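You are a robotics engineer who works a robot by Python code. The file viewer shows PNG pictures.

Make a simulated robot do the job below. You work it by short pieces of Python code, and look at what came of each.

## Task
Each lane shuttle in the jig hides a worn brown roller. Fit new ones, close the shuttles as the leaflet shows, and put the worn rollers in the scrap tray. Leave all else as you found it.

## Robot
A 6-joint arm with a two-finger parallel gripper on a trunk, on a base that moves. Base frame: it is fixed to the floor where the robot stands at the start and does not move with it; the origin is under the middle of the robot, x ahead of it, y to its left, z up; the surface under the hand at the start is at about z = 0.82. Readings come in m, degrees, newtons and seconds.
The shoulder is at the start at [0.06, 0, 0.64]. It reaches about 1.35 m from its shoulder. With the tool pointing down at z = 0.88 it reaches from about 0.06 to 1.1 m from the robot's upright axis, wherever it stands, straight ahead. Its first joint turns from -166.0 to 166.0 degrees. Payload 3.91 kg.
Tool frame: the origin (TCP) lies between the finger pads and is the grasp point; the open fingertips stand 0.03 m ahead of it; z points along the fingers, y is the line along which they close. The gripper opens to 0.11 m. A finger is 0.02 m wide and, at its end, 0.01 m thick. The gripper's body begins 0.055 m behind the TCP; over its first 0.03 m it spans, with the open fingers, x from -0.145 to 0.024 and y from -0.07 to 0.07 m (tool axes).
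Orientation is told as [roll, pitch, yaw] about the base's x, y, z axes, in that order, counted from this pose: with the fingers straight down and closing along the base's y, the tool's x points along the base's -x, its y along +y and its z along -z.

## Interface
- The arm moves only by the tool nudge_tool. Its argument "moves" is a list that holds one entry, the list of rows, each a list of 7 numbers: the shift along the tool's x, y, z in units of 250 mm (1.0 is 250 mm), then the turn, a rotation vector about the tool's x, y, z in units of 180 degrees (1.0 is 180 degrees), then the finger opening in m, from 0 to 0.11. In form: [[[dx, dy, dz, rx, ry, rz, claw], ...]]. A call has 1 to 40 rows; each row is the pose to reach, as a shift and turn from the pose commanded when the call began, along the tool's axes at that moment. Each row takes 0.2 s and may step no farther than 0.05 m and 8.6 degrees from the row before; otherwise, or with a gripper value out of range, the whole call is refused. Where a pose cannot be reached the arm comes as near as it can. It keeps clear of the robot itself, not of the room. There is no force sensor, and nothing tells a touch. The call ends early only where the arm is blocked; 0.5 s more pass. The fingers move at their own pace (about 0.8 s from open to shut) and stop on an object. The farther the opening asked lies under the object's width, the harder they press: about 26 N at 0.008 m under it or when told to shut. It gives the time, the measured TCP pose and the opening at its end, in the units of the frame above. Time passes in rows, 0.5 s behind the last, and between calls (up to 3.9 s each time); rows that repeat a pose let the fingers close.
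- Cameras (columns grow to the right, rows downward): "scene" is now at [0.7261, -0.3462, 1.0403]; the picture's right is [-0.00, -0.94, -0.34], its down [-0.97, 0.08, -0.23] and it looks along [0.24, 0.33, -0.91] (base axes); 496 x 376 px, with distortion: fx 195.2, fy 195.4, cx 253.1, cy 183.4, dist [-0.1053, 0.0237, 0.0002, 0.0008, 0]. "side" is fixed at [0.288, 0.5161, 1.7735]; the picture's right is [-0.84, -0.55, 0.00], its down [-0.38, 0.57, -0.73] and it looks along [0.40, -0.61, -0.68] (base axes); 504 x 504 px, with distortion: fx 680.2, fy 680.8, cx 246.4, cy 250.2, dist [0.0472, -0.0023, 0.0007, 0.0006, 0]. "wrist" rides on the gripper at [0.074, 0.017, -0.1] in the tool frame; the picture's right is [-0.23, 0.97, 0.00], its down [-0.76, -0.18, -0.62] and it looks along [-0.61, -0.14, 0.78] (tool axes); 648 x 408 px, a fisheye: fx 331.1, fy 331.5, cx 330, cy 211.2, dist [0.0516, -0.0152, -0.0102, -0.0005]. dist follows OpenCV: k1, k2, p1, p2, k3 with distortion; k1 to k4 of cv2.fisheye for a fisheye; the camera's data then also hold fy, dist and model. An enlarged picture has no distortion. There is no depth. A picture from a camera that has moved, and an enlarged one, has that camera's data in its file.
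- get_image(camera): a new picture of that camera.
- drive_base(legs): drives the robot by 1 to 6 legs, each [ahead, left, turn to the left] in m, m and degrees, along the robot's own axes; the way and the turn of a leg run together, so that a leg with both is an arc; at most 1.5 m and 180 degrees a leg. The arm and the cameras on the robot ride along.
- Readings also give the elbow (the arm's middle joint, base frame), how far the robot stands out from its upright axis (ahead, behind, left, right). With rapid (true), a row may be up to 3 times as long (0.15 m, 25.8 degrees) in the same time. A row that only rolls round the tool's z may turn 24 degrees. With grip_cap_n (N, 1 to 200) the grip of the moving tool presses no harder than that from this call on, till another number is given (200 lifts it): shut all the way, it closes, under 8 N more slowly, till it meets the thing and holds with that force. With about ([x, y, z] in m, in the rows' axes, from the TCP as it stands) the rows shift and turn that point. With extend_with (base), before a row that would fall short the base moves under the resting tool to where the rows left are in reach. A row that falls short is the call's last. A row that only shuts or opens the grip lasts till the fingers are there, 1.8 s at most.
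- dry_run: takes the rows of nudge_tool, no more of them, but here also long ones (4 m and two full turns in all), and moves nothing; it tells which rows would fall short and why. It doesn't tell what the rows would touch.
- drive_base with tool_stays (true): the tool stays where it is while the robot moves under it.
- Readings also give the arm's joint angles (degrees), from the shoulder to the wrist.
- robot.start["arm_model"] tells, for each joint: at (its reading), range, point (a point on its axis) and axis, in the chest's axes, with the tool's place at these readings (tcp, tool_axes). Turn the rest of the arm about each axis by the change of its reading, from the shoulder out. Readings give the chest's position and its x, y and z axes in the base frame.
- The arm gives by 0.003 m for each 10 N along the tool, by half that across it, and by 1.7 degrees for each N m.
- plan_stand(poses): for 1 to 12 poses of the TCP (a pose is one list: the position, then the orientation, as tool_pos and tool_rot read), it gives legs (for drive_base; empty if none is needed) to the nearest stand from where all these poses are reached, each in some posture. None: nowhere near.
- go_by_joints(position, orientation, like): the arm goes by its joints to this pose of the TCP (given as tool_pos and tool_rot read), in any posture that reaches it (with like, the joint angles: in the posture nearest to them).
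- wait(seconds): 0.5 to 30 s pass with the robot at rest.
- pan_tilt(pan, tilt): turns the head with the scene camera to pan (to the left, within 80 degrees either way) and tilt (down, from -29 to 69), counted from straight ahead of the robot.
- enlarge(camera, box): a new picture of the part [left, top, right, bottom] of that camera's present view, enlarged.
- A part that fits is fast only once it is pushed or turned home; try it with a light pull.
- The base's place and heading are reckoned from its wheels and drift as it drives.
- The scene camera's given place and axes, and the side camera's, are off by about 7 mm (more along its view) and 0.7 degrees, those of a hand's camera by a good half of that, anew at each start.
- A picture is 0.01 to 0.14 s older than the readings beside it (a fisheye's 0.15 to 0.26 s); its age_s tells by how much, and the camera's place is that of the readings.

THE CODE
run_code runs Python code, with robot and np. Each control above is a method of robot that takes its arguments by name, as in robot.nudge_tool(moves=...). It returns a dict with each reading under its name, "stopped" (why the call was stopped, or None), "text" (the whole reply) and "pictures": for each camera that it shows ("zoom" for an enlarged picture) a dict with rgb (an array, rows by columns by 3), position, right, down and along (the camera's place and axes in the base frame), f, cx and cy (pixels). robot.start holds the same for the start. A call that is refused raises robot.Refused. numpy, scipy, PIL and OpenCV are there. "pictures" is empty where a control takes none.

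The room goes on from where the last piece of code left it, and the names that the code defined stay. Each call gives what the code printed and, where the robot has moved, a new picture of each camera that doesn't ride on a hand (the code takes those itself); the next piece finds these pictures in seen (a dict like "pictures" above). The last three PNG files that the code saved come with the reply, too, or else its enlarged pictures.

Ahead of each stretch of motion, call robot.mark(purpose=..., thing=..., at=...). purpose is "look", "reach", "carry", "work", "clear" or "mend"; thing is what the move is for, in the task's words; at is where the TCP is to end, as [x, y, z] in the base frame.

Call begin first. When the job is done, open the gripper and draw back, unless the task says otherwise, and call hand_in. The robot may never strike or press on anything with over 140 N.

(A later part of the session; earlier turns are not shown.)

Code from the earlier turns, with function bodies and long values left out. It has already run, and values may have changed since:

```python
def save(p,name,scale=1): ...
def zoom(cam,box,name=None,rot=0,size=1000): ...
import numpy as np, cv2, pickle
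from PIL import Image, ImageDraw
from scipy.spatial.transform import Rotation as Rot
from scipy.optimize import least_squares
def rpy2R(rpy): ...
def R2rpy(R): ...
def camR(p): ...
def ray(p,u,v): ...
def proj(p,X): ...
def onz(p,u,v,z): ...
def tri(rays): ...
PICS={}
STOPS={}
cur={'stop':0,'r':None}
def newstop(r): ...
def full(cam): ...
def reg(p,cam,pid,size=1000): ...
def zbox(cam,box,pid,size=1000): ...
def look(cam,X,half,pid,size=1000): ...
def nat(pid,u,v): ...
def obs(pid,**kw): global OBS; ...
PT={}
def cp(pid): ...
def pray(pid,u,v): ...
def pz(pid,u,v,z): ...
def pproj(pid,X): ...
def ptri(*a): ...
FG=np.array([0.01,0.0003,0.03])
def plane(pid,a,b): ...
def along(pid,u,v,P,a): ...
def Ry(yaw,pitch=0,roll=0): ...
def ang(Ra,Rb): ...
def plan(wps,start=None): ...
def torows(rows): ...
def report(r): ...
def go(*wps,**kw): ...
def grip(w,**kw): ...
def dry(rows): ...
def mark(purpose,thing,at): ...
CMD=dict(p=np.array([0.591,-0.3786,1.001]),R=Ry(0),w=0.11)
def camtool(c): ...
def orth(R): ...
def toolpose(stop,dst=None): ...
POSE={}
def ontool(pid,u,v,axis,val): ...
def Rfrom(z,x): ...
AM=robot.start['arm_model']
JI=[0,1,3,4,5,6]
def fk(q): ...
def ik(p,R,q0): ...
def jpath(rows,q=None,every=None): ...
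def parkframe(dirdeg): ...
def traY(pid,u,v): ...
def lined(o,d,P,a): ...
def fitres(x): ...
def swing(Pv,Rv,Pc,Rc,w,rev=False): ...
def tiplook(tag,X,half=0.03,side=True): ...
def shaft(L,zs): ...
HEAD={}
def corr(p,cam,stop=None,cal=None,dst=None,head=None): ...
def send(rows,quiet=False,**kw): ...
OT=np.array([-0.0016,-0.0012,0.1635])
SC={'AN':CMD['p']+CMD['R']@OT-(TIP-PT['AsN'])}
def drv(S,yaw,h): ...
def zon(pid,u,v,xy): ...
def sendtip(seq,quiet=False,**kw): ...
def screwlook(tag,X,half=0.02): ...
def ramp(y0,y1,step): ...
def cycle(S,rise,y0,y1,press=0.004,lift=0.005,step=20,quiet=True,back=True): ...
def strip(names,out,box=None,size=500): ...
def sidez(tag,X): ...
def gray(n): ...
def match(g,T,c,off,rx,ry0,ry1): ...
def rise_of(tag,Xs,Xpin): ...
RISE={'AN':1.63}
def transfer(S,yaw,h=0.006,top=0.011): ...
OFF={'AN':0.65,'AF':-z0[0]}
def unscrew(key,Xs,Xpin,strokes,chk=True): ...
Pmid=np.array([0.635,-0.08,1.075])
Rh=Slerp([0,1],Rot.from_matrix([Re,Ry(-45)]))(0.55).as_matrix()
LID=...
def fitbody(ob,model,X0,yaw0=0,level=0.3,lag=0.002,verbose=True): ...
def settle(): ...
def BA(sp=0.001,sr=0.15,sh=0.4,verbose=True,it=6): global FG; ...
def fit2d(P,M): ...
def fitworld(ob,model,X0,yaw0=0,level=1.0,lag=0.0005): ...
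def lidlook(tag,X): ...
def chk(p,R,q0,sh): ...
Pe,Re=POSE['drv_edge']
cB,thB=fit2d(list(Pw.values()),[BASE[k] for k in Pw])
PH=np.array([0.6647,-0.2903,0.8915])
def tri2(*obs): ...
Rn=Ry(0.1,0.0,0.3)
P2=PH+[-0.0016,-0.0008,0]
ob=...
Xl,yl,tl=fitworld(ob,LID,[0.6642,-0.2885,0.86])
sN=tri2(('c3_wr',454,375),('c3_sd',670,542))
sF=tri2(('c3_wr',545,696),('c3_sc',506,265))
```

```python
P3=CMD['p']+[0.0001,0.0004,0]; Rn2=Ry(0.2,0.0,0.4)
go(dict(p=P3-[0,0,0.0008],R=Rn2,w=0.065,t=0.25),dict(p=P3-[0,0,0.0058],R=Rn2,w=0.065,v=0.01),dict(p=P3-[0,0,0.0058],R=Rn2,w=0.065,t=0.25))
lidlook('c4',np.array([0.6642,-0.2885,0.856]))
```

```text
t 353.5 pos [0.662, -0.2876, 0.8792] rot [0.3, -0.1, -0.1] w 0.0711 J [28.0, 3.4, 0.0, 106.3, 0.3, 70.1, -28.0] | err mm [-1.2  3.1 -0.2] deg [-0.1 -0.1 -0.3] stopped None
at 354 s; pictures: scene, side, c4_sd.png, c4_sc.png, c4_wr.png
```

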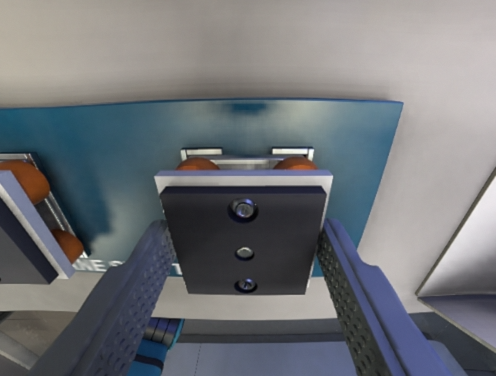

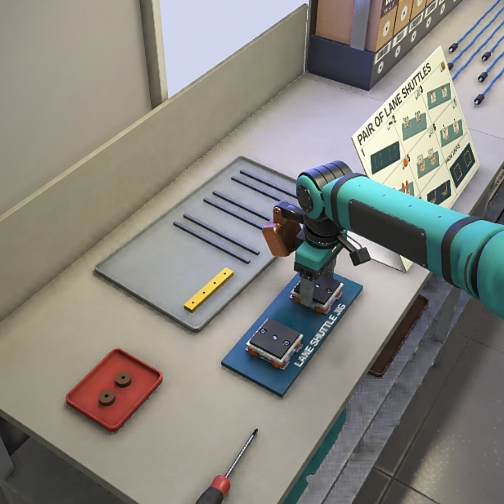

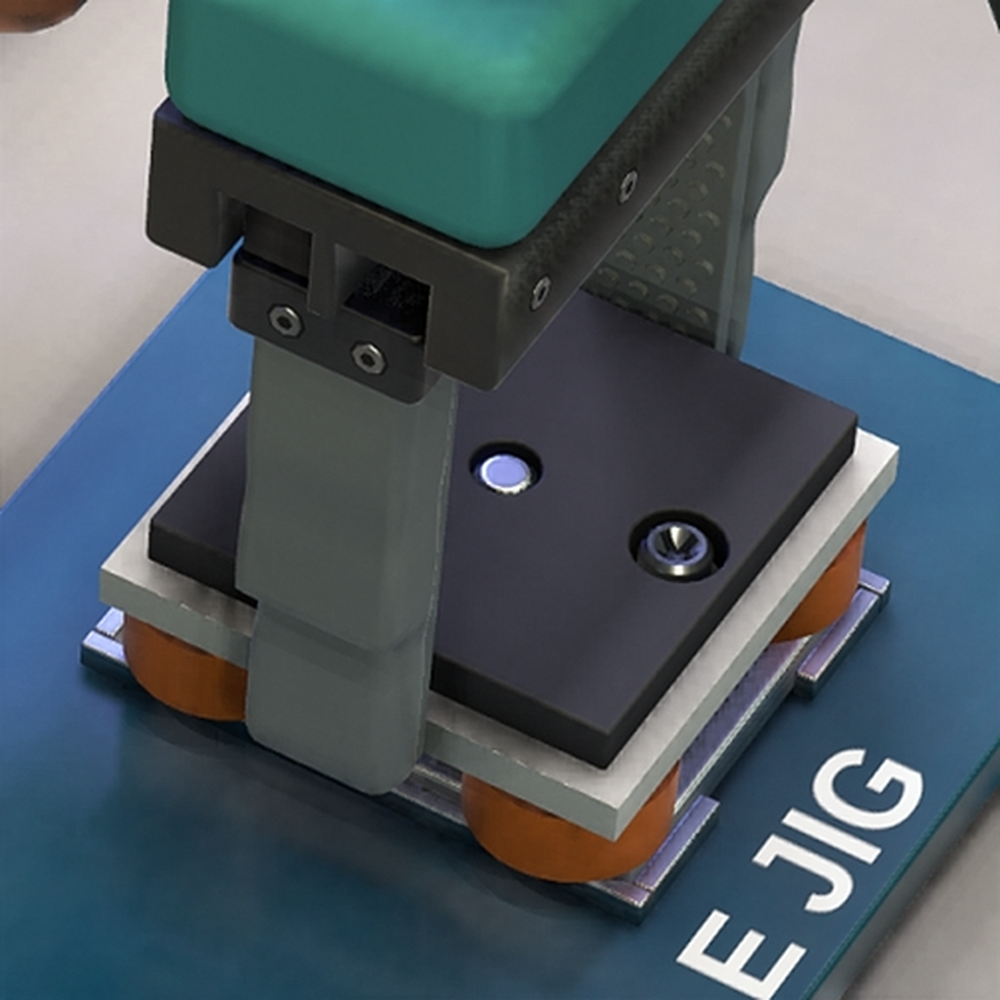

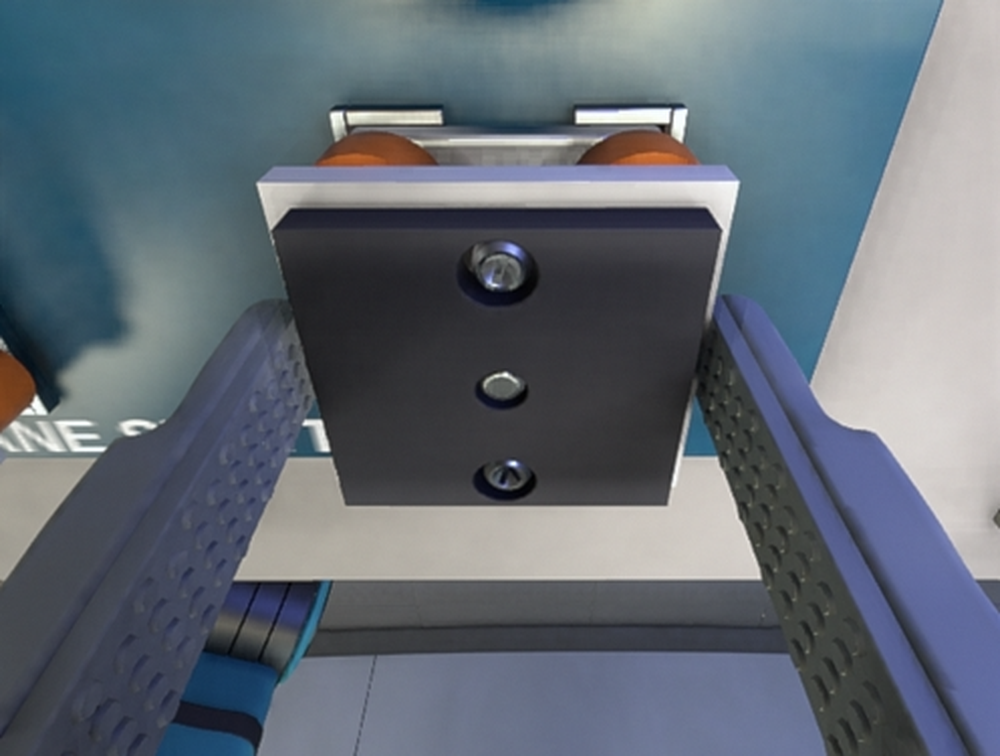

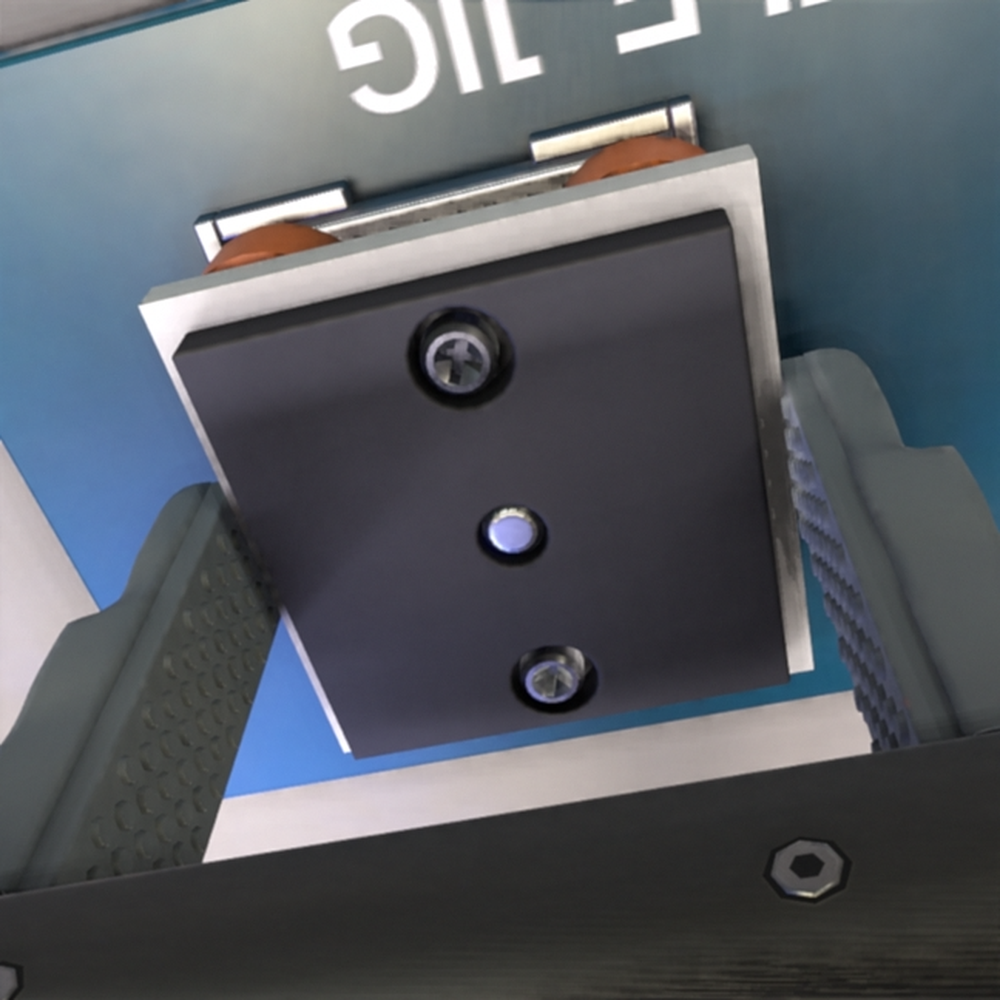

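```python
ob={'c4_sd':{'plFL':(101,567),'plNL':(617,810),'plNR':(898,446),'pdFL':(150,522),'pdNL':(608,734),'pdNR':(857,413),'pin':(505,471)},
'c4_sc':{'plFL':(257,182),'plFR':(739,181),'pdFL':(273,230),'pdFR':(720,229),'pdNL':(345,505),'pdNR':(667,505),'pin':(501,385),'Bf_FL':(331,112),'Bf_FR':(687,109)},
'c4_wr':{'plNR':(138,307),'plNL':(757,158),'plFL':(813,670),'pdNR':(174,356),'pdNL':(730,224),'pdFL':(790,682),'pdFR':(355,758),'pin':(512,534),'Bf_NR':(195,224),'Bf_NL':(690,101)}}
Xl,yl,tl=fitworld(ob,LID,[0.6642,-0.2885,0.855])
print('base',cB,thB,'lid-base mm',np.round((Xl[:2]-cB)*1000,2))
sN=tri2(('c4_wr',458,361),('c4_sd',678,545)); sF=tri2(('c4_wr',552,680),('c4_sc',501,271))
print('screwN',np.round((sN-Xl-[-0.024,0,0])*1000,2),'screwF',np.round((sF-Xl-[0.024,0,0])*1000,2))
b,yw,tl=fitbody({k:{n:v for n,v in o.items() if n in LID} for k,o in ob.items() if k!='c4_sd'},LID,Xl,lag=0.0001)
LIDB_CMD=CMD['p']+b; LIDB_W=Xl.copy()
zbox('side',[150,400,290,504],'d0_sd')
print(Pe,Re,Rh,Pmid)
```

```text
body [ 0.6637 -0.2879  0.8548] tilt [-0.57 -0.18] yaw -0.14 rms 0.7 tool-cmd [0.33 2.88 0.51]
base [ 0.6642 -0.2885] -0.15564480335348357 lid-base mm [-0.53  0.58]
screwN [ 0.28 -0.43  6.33] screwF [ 0.28 -0.57  6.53]
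body - tcp mm [  0.01   0.08 -25.04] tilt [-0.08 -0.03] yaw 0.17 head [ 0.12 -0.2 ] lag -0.09 rms 0.74 | in cmd frame [ 0.6632 -0.2906  0.8544]
[0.5934 0.1694 0.8337] [[-0.0049  0.9967  0.0815]
 [ 0.0596  0.0816 -0.9949]
 [-0.9982  0.     -0.0598]] [[-0.4321  0.8818  0.1891]
 [ 0.6539  0.4507 -0.6077]
 [-0.6211 -0.1389 -0.7714]] [ 0.635 -0.08   1.075]
at 354 s; pictures: d0_sd.png
```

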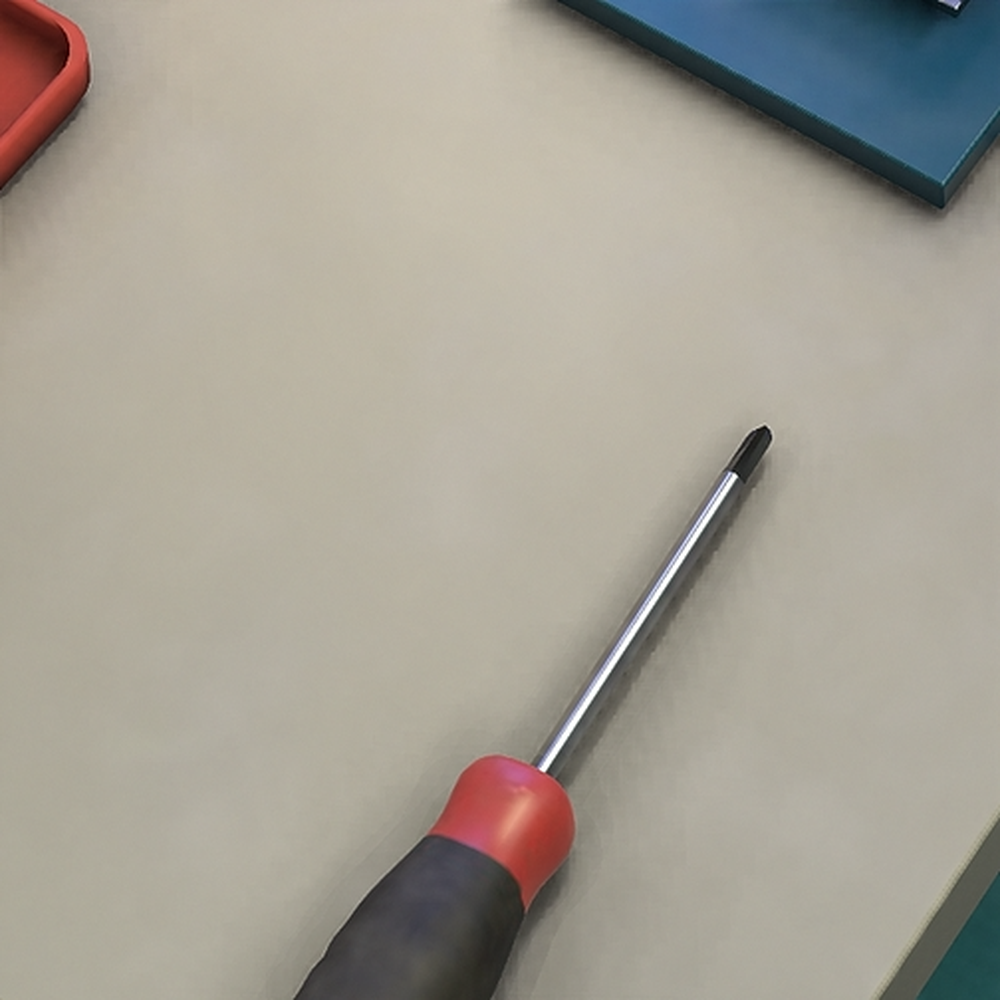

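```python
def Rtilt(yaw,th):
    R=Ry(yaw); return R@Rot.from_rotvec([0,-np.radians(th),0]).as_matrix()
print(Rtilt(-85.3,86.6)); print(Re)
def safe(rows,q=None):
    q=np.array(cur['r']['joint angles'] if q is None else q,float); Q=[];E=[]
    for p,R,w in rows:
        q,e=ik(p,R,q); Q.append(q); E.append(e)
    Q=np.array(Q); ez=min(fk(q)[2][2][2] for q in Q); rg=np.array(AM['range'])
    print('rows',len(Q),'min',np.round(Q.min(0)),'max',np.round(Q.max(0)),'step',np.round(np.abs(np.diff(Q,axis=0)).max(0),1),'ikerr',round(max(E),2),'elbow z',round(ez,3))
    ok=max(E)<0.3 and ez>0.98 and all((Q[:,j].min()>rg[j,0]+1 and Q[:,j].max()<rg[j,1]-1) for j in JI)
    return ok
dE=np.array([-0.0025,-0.0027,0.0008]); Pe2=Pe+dE
P0=CMD['p'].copy()
wps=[dict(p=P0+[0,0,0.028],R=Ry(0),w=0.083,v=0.07),dict(p=P0+[-0.004,0.035,0.06],R=Ry(-8),w=0.08,v=0.12),dict(p=np.array([0.63,-0.06,0.965]),R=Rtilt(-60,12),w=0.06,v=0.2,wv=40),
     dict(p=Pe2+[0.012,-0.04,0.115],R=Rtilt(-85.3,48),w=0.054,v=0.15,wv=38),dict(p=Pe2+[0,0,0.04],R=Re,w=0.054,v=0.08,wv=32),dict(p=Pe2+[0,0,0.04],R=Re,w=0.054,t=0.3)]
_w=CMD['w']; CMD['w']=0.083; rows=plan(wps); CMD['w']=_w
print(safe(rows))
for p,R,w in rows[::3]:
    print(p,'wristcam',p+R@np.array([0.074,0.017,-0.1]),'head',p+R@np.array([-0.145,0,-0.055]),'tip',p+R@np.array([0,0,0.03]))
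dry(rows)
```

```text
[[-0.0049  0.9966  0.0818]
 [ 0.0591  0.0819 -0.9949]
 [-0.9982  0.     -0.0593]]
[[-0.0049  0.9967  0.0815]
 [ 0.0596  0.0816 -0.9949]
 [-0.9982  0.     -0.0598]]
rows 27 min [-39. -10.   0. 104. -63.  70. -29.] max [ 28.  10.   0. 122.   0. 112. 138.] step [ 5.7  2.3  0.   1.8  6.2  5.1 12.3] ikerr 0.0 elbow z 1.217
True
[ 0.6632 -0.2907  0.8819] wristcam [ 0.5891 -0.2746  0.982 ] head [ 0.8082 -0.2906  0.9369] tip [ 0.6632 -0.2905  0.8519]
[ 0.6614 -0.2749  0.9218] wristcam [ 0.5886 -0.2533  1.0218] head [ 0.8061 -0.284   0.9768] tip [ 0.6614 -0.2749  0.8918]
[ 0.6511 -0.2017  0.9465] wristcam [ 0.5847 -0.154   1.0418] head [ 0.7826 -0.2544  1.0096] tip [ 0.6525 -0.2028  0.9165]
[ 0.6383 -0.1155  0.9577] wristcam [ 0.5895 -0.0396  1.0451] head [ 0.7344 -0.2104  1.034 ] tip [ 0.6411 -0.1191  0.9281]
[ 0.6253 -0.0277  0.9623] wristcam [0.5979 0.0718 1.0339] head [ 0.6794 -0.1355  1.0598] tip [ 0.6289 -0.0363  0.9338]
[0.6127 0.0591 0.9551] wristcam [0.6023 0.178  0.994 ] head [ 0.6376 -0.0247  1.0833] tip [0.6161 0.0422 0.9305]
[0.6017 0.1307 0.9413] wristcam [0.6083 0.2561 0.9442] head [0.6055 0.0853 1.0896] tip [0.6036 0.1071 0.9229]
[0.5958 0.1505 0.9049] wristcam [0.603  0.2702 0.8676] head [0.5954 0.1551 1.0599] tip [0.5981 0.1222 0.8951]
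[0.591  0.1665 0.8748] wristcam [0.5994 0.272  0.8071] head [0.5872 0.2123 1.0229] tip [0.5934 0.1367 0.8729]
every row is in reach
at 354 s; pictures: scene, side
```

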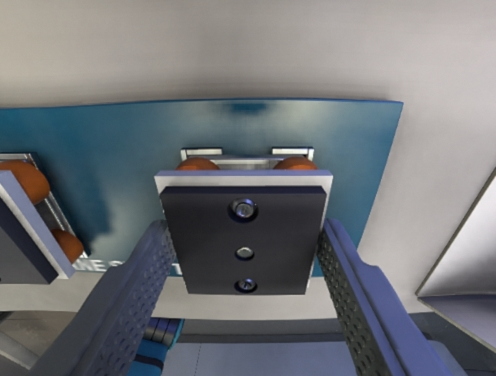

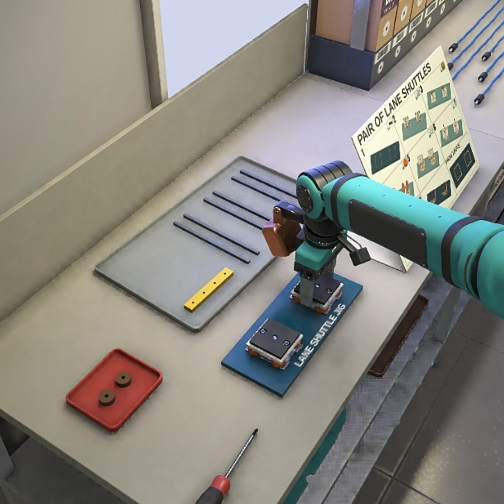

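```python
mark('clear','top plate of the right shuttle',P0+[0,0,0.028])
grip(0.083)
mark('reach','screwdriver',Pe2)
rows=plan(wps); assert safe(rows); send(rows)
look('side',[0.6642,-0.2885,0.852],0.06,'e_B'); look('side',[0.6655,-0.139,0.852],0.06,'e_A')
look('scene',[0.6,0.09,0.83],0.1,'d1_sc'); look('wrist',[0.595,0.19,0.835],0.06,'d1_wr')
```

```text
t 354.1 pos [0.6619, -0.2873, 0.8788] rot [0.4, -0.1, 0.0] w 0.083 J [28.0, 3.4, 0.0, 106.4, 0.3, 70.2, -28.0] | err mm [-1.3  3.4 -0.6] deg [ 0.  -0.1 -0.2] stopped None
rows 27 min [-39. -10.   0. 104. -63.  70. -29.] max [ 28.  10.   0. 122.   0. 112. 138.] step [ 5.7  2.3  0.   1.8  6.2  5.1 12.3] ikerr 0.0 elbow z 1.217
t 360.7 pos [0.5897, 0.1694, 0.874] rot [1.9, -86.8, -87.4] w 0.054 J [-39.5, 9.7, 0.0, 121.8, -62.8, 112.8, 138.4] | err mm [-1.2  2.7 -0.5] deg [-0.22 -0.12 -0.18] stopped None
at 361 s; pictures: scene, side, e_A.png, d1_sc.png, d1_wr.png
```

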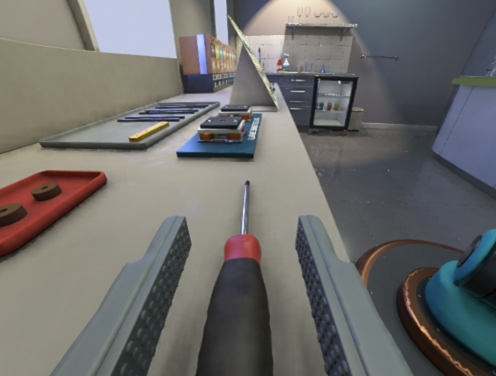

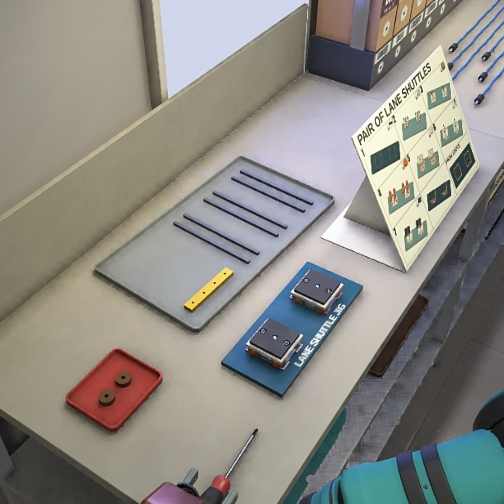

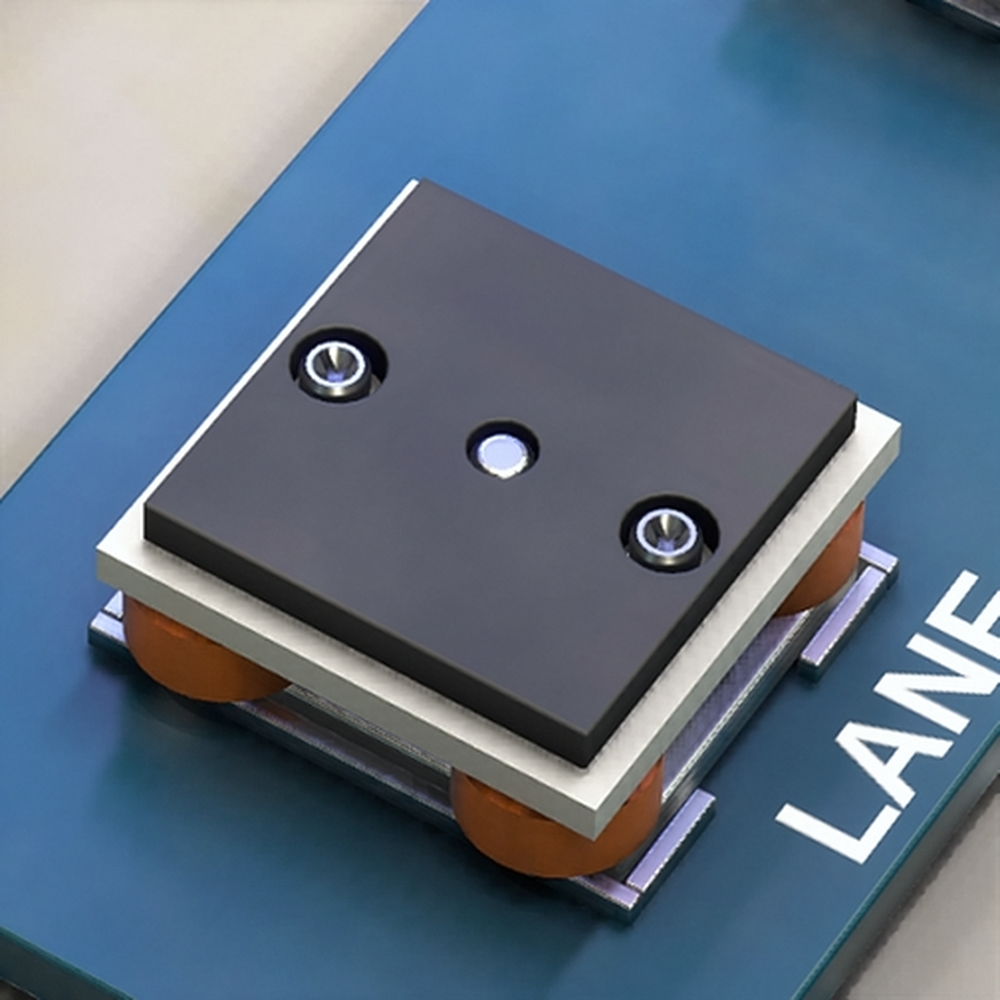

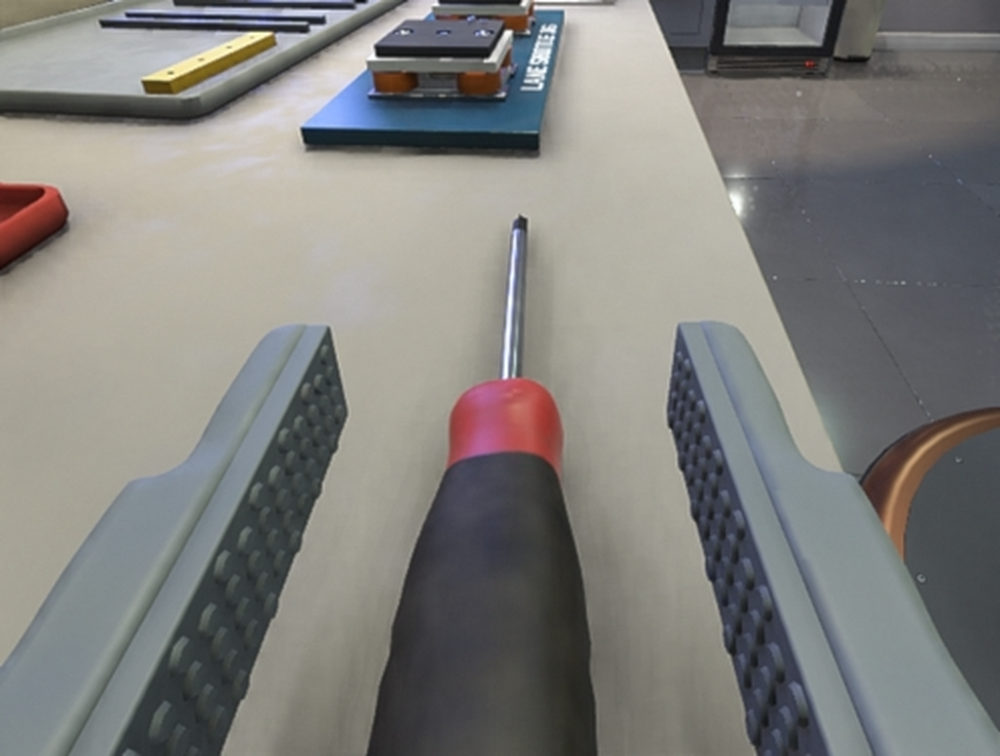

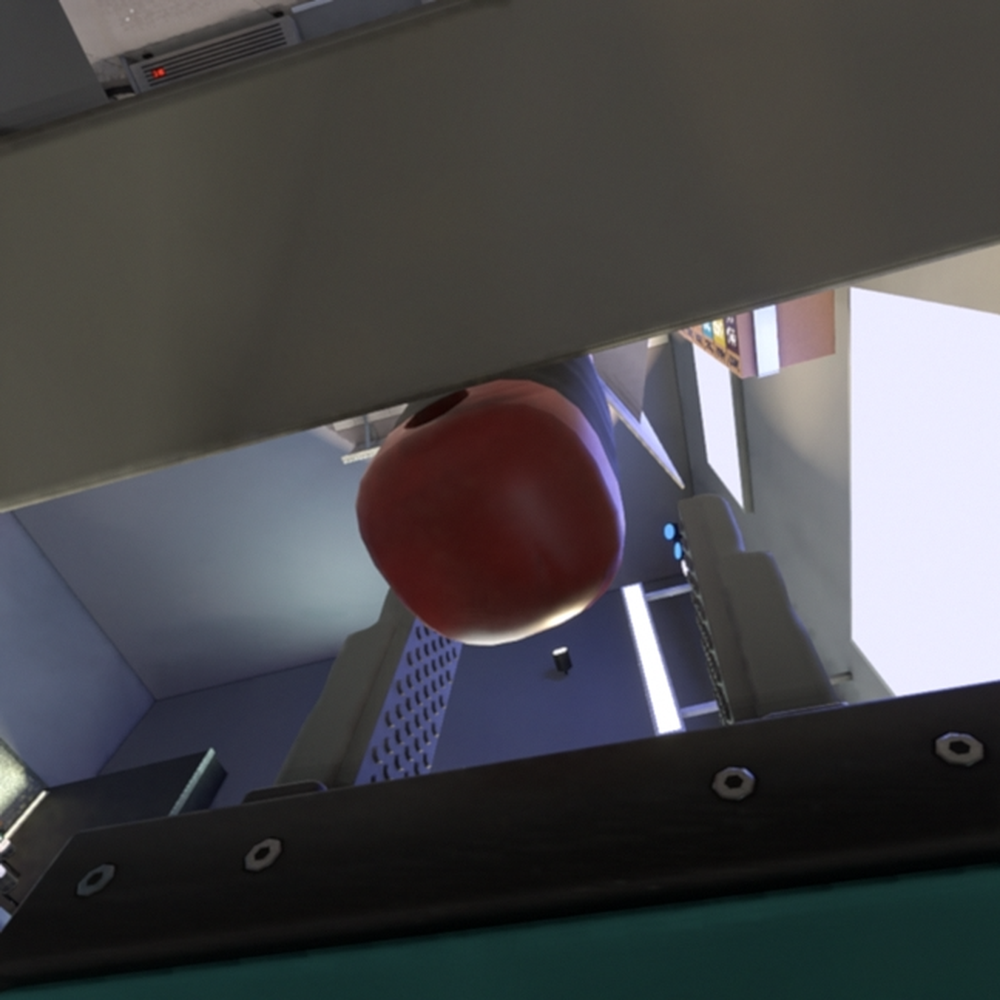

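```python
st=cur['stop']; t,R=toolpose(st)
def headfit(pid,fo):
    P=PICS[pid]; st=P['stop']; t,R=toolpose(st)
    def res(h):
        q=corr(P['p'],'scene',st,head={st:h}); r=[]
        for n,uv in fo.items():
            X=t+R@np.array([n[0]*FG[0],n[1]*(STOPS[st]['width']/2+FG[1]),FG[2]]); r+=list((proj(q,X)+.5)*P['s']-.5-np.array(uv))
        return np.r_[r,h/np.radians(0.5)]
    s=least_squares(res,np.zeros(2),x_scale=1e-3); HEAD[st]=s.x; print('head',np.degrees(s.x),s.fun)
headfit('d1_sc',{(-1,1):(329,327),(-1,-1):(680,324)})
for uv,z in (((520,215),0.8237),((511,382),0.829),((500,480),0.832),((482.5,756),0.8345)):
    X=pz('d1_sc',*uv,z); print(X,np.round(R.T@(X-t)*1000,1))
Xt=tri2(('d1_sc',520,215),('d0_sd',766,426)); print('tip',Xt,np.round(R.T@(Xt-t)*1000,1))
print('side tip',pz('d0_sd',766,426,0.8237),pz('d0_sd',549,772,0.8287))
for k,uv,z in (('AF',(336,364),0.8612),('AN',(667,531),0.8612),('Apin',(503,455),0.8603)): print(k,pz('e_A',*uv,z))
for k,uv in {'plFL':(96,547),'plNL':(595,809),'plNR':(901,423)}.items(): print(k,pz('e_A',*uv,0.8544))
```

```text
head [-0.3747  0.1707] [ 0.8179 -0.1193 -0.8217  0.2343 -0.7493  0.3414]
[0.6042 0.0039 0.8237] [ 41.    1.4 168.7]
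[0.597  0.0996 0.829 ] [41.   1.8 72.6]
[0.5959 0.1307 0.832 ] [39.8  3.  41.4]
[0.5924 0.1772 0.8345] [39.9  3.2 -5.4]
tip [0.6038 0.0113 0.8282] [ 36.8   1.5 161. ]
side tip [0.6057 0.0088 0.8237] [0.5971 0.1064 0.8287]
AF [ 0.6896 -0.1395  0.8612]
AN [ 0.6418 -0.1394  0.8612]
Apin [ 0.6651 -0.1392  0.8603]
plFL [ 0.7015 -0.1036  0.8544]
plNL [ 0.6297 -0.1031  0.8544]
plNR [ 0.629  -0.175   0.8544]
at 361 s; pictures: none, as the robot has not moved
```

View e_B.png

```text
The path e_B.png is not an absolute path, it should start with `/`. Maybe you meant /e_B.png?
```

```python
import os; print(os.getcwd())
Re3=Re@Rot.from_rotvec([np.radians(0.5),0,0]).as_matrix(); Pe3=Pe2+Re@np.array([0,0.0028,0]); POSE['drv_edge2']=(Pe3,Re3)
mark('reach','screwdriver',Pe3)
rows=plan([dict(p=Pe3+[0,0,0.02],R=Re3,w=0.052,v=0.06),dict(p=Pe3,R=Re3,w=0.05,v=0.035)]); assert safe(rows); send(rows)
grip(0.0)
look('scene',[0.6,0.09,0.83],0.1,'d2_sc'); zbox('side',[150,400,290,504],'d2_sd')
Image.open('e_B.png').save('e_B2.png')
```

```text
/workdir/runs/start0
rows 7 min [-39.  10.   0. 122. -63. 110. 139.] max [-39.  13.   0. 123. -61. 112. 142.] step [0.1 0.8 0.  0.3 0.4 0.4 1. ] ikerr 0.0 elbow z 1.209
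t 362.5 pos [0.5925, 0.1706, 0.8337] rot [-0.3, -86.5, -85.4] w 0.0503 J [-39.2, 12.5, 0.0, 123.1, -60.9, 110.8, 142.4] | err mm [-1.2  3.7 -0.8] deg [ 0.07 -0.01  0.12] stopped None
t 363.1 pos [0.5924, 0.1709, 0.8332] rot [-1.9, -86.4, -84.0] w 0.0328 J [-39.3, 12.6, 0.0, 123.1, -60.9, 110.9, 142.4] | err mm [-1.3  4.  -1.3] deg [ 0.16  0.1  -0.08] stopped None
at 363 s; pictures: scene, side, d2_sc.png, d2_sd.png, e_B2.png
```

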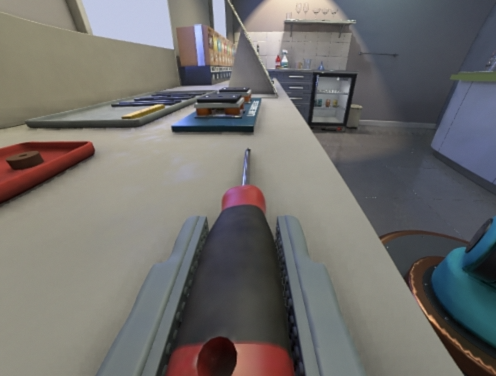

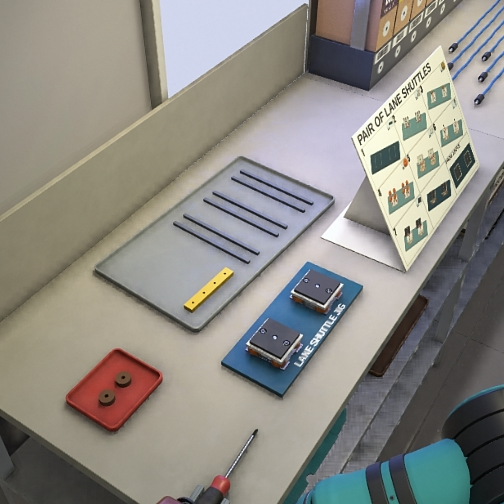

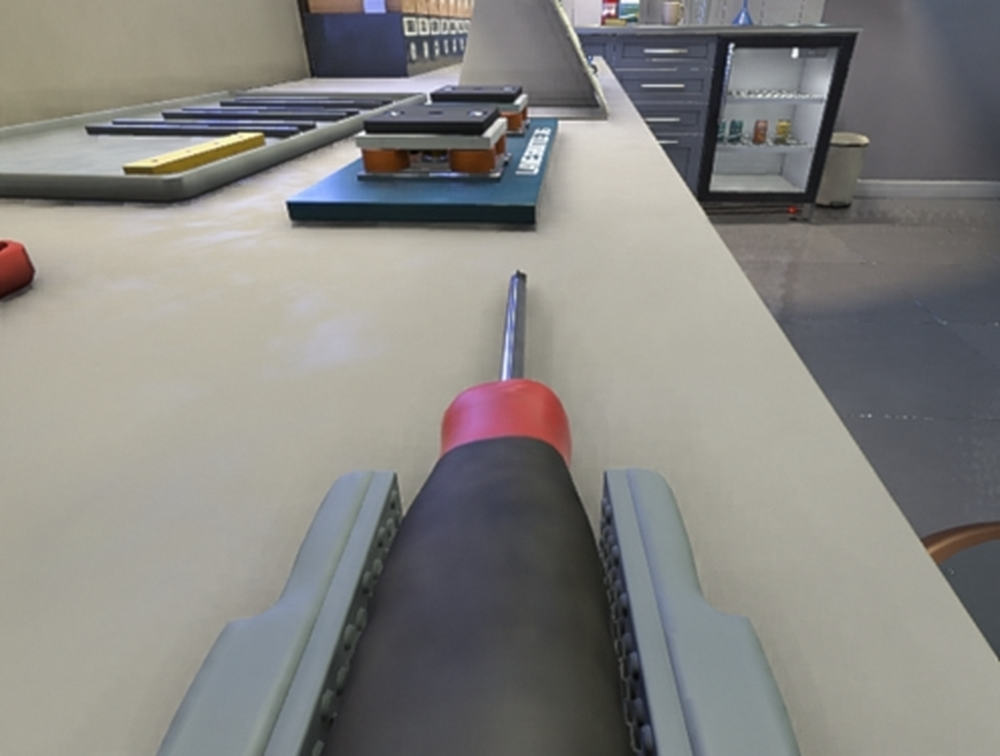

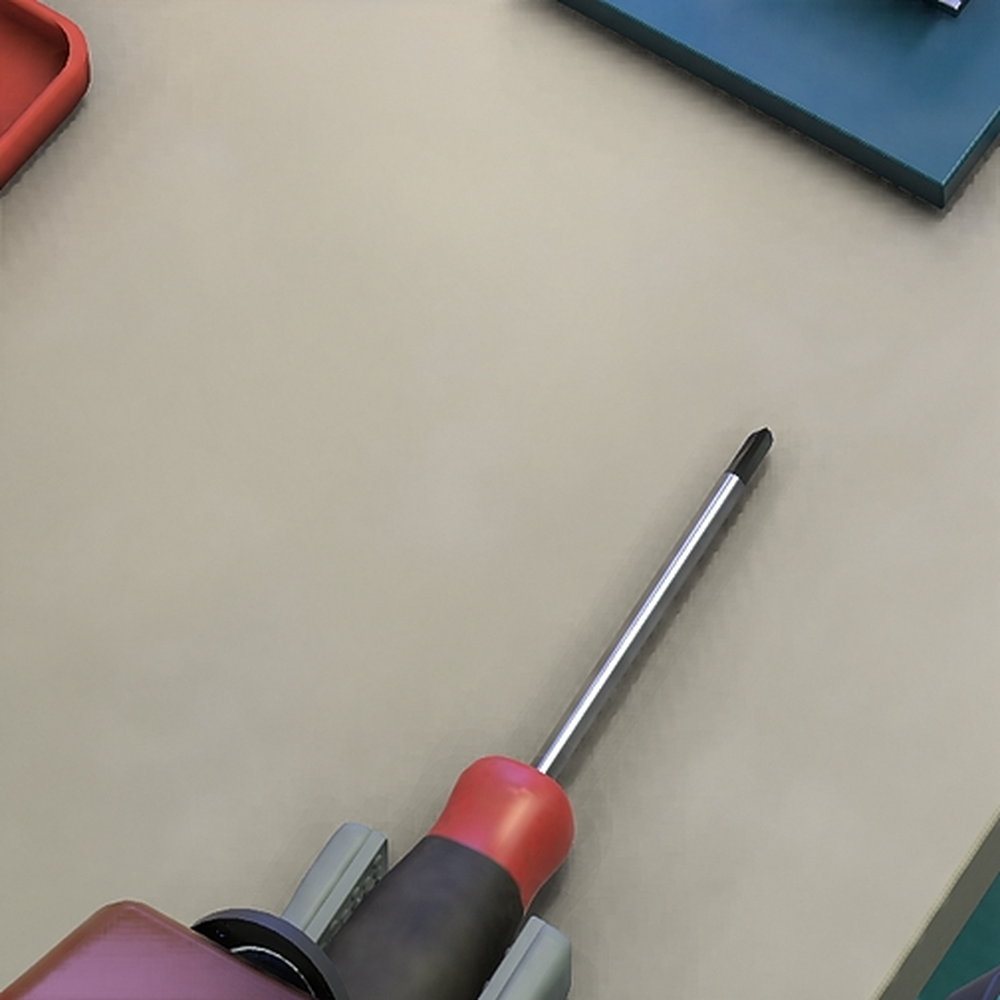

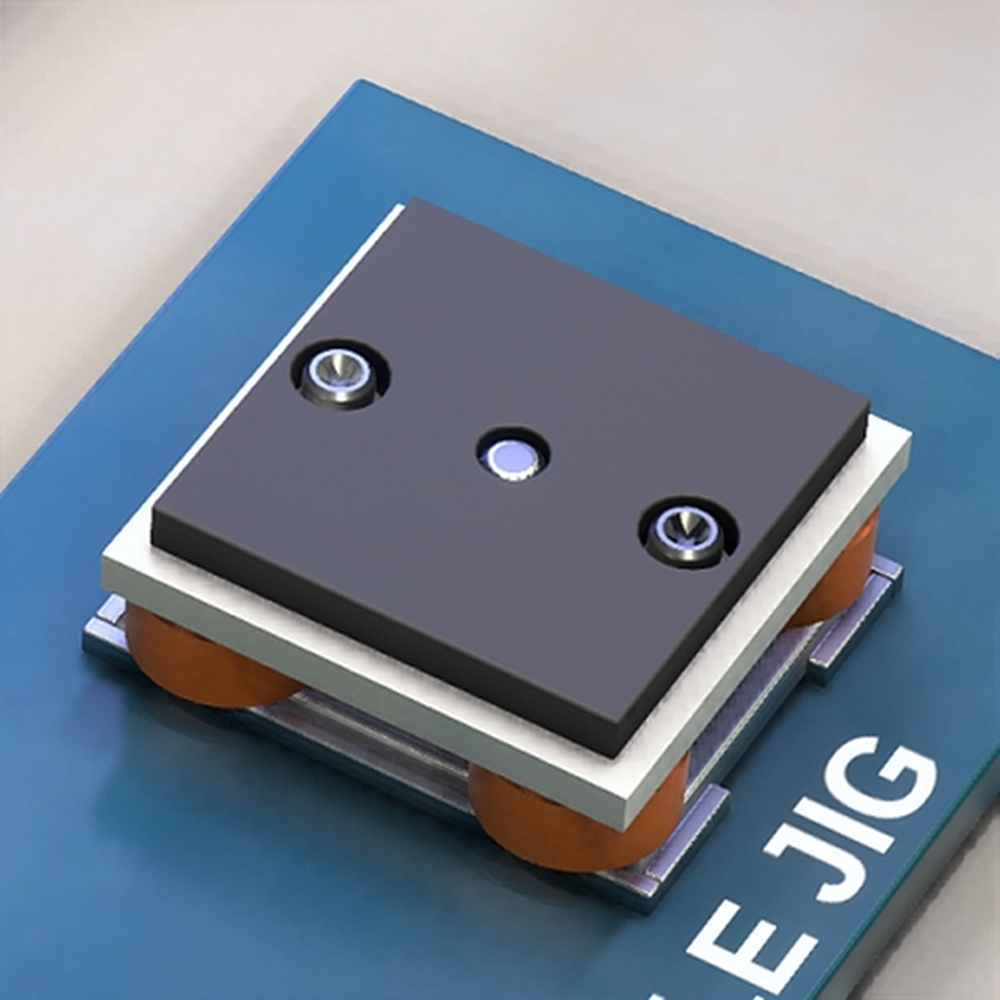

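```python
for k,uv,z in (('BF',(339,370),0.8612),('BN',(687,527),0.8612),('Bpin',(513,459),0.8603)): print(k,pz('e_B',*uv,z))
for k,uv in {'plFL':(102,554),'plNL':(625,797),'plNR':(912,431)}.items(): print(k,pz('e_B',*uv,0.8544))
print(SC,OT,OFF,RISE)
SC0={k:v.copy() for k,v in SC.items()}
print({k:np.round((SC0[k]-PT[k[0]+'s'+k[1]])*1000,1) for k in SC0})
SW={'AF':np.array([0.6892,-0.1393,0.8585]),'AN':np.array([0.6412,-0.1392,0.8585])}
SC['AN']=SW['AN']+[0.0016-0.0028,0.0003-0.0030,-0.0018+0.0008]
OT=np.array([-0.001,-0.0012,0.1635])
Ph,Rh95,_=drv(SC['AN'],95,0.0028+0.006)
mark('carry','screwdriver',Ph)
wps=[dict(p=Pe3+[0,0,0.035],R=Re3,w=0.0,v=0.06),dict(p=Pe3+[0.008,-0.02,0.16],R=Rtilt(-85,52),w=0.0,v=0.15,wv=36),dict(p=np.array([0.615,0.06,1.06]),R=Rtilt(-50,14),w=0.0,v=0.15,wv=38),
     dict(p=np.array([0.63,-0.06,1.065]),R=Ry(20),w=0.0,v=0.15,wv=40),dict(p=Ph+[0,0,0.012],R=Ry(90),w=0.0,v=0.1,wv=40),dict(p=Ph,R=Rh95,w=0.0,v=0.03),dict(p=Ph,R=Rh95,w=0.0,t=0.3)]
rows=plan(wps); print(safe(rows))
for p,R,w in rows[::3]: print(p,'tip',p+R@OT,'wristcam',p+R@np.array([0.074,0.017,-0.1]))
```

```text
BF [ 0.6882 -0.2886  0.8612]
BN [ 0.6403 -0.2886  0.8612]
Bpin [ 0.6636 -0.2879  0.8603]
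plFL [ 0.6996 -0.2519  0.8544]
plNL [ 0.6281 -0.2519  0.8544]
plNR [ 0.6277 -0.3241  0.8544]
{'AN': array([ 0.6428, -0.1384,  0.8567]), 'AF': array([ 0.6907, -0.1384,  0.8566]), 'BF': array([ 0.6898, -0.2889,  0.8565]), 'BN': array([ 0.6423, -0.2887,  0.8565])} [-0.0016 -0.0012  0.1635] {'AN': 0.65, 'AF': np.float64(0.49180373777208175), 'BF': np.float64(0.4076550373798014), 'BN': np.float64(0.3715423188056475)} {'AN': np.float64(3.3407666410984915), 'AF': np.float64(2.6001616937371277), 'BF': np.float64(2.796450943505985), 'BN': np.float64(2.4757305669005896)}
{'AN': array([ 1.6,  0.2, -1.7]), 'AF': array([ 1.4,  0.4, -1.6]), 'BF': array([ 1.1,  0.2, -1.6]), 'BN': array([ 1.7,  0.4, -1.7])}
rows 38 min [ -39.  -12.    0.   99.  -62.   81. -110.] max [ 15.  13.   0. 123.  -0. 112. 142.] step [ 3.8  3.   0.   2.8  6.1  4.1 10.4] ikerr 0.0 elbow z 1.209
True
[0.5937 0.1669 0.8367] tip [0.6044 0.004  0.8279] wristcam [0.603  0.2721 0.7688]
[0.5941 0.1661 0.873 ] tip [0.6048 0.0034 0.86  ] wristcam [0.6032 0.273  0.8078]
[0.5987 0.1545 0.9468] tip [0.6096 0.0061 0.8791] wristcam [0.6056 0.2773 0.9216]
[0.604  0.1321 1.0057] tip [0.6217 0.0158 0.8921] wristcam [0.598  0.2564 1.0222]
[0.6099 0.0935 1.0348] tip [0.638  0.0191 0.8919] wristcam [0.5769 0.2031 1.0863]
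[0.6156 0.0553 1.0597] tip [0.6408 0.0244 0.9011] wristcam [0.5634 0.1374 1.1391]
[0.6206 0.0151 1.0619] tip [ 0.6417 -0.0019  0.9006] wristcam [0.5478 0.0693 1.1486]
[ 0.6256 -0.0251  1.0635] tip [ 0.6378 -0.0316  0.9006] wristcam [ 0.5451 -0.0047  1.1577]
[ 0.6303 -0.0631  1.0639] tip [ 0.632  -0.0639  0.9004] wristcam [ 0.5554 -0.0761  1.1638]
[ 0.6334 -0.0918  1.0561] tip [ 0.635  -0.0919  0.8926] wristcam [ 0.5704 -0.1341  1.1561]
[ 0.6365 -0.1202  1.0482] tip [ 0.6379 -0.1197  0.8847] wristcam [ 0.5961 -0.1845  1.1482]
[ 0.6389 -0.1428  1.0385] tip [ 0.64   -0.1418  0.875 ] wristcam [ 0.6234 -0.2171  1.1385]
[ 0.6389 -0.143   1.0298] tip [ 0.64   -0.1419  0.8663] wristcam [ 0.6284 -0.2182  1.1298]
at 363 s; pictures: none, as the robot has not moved
```

```python
send(rows); CMD['yaw']=95
screwlook('t1',SW['AN']+[0,0,0.005])
```

```text
t 371.4 pos [0.6369, -0.1403, 1.0287] rot [0.1, -0.2, 94.9] w 0.0328 J [15.3, -5.8, 0.0, 100.5, 0.2, 85.3, -110.2] | err mm [-2.   2.7 -1.1] deg [ 0.19  0.12 -0.1 ] stopped None
at 371 s; pictures: scene, side, t1_sd.png, t1_wr.png, t1_sc.png
```

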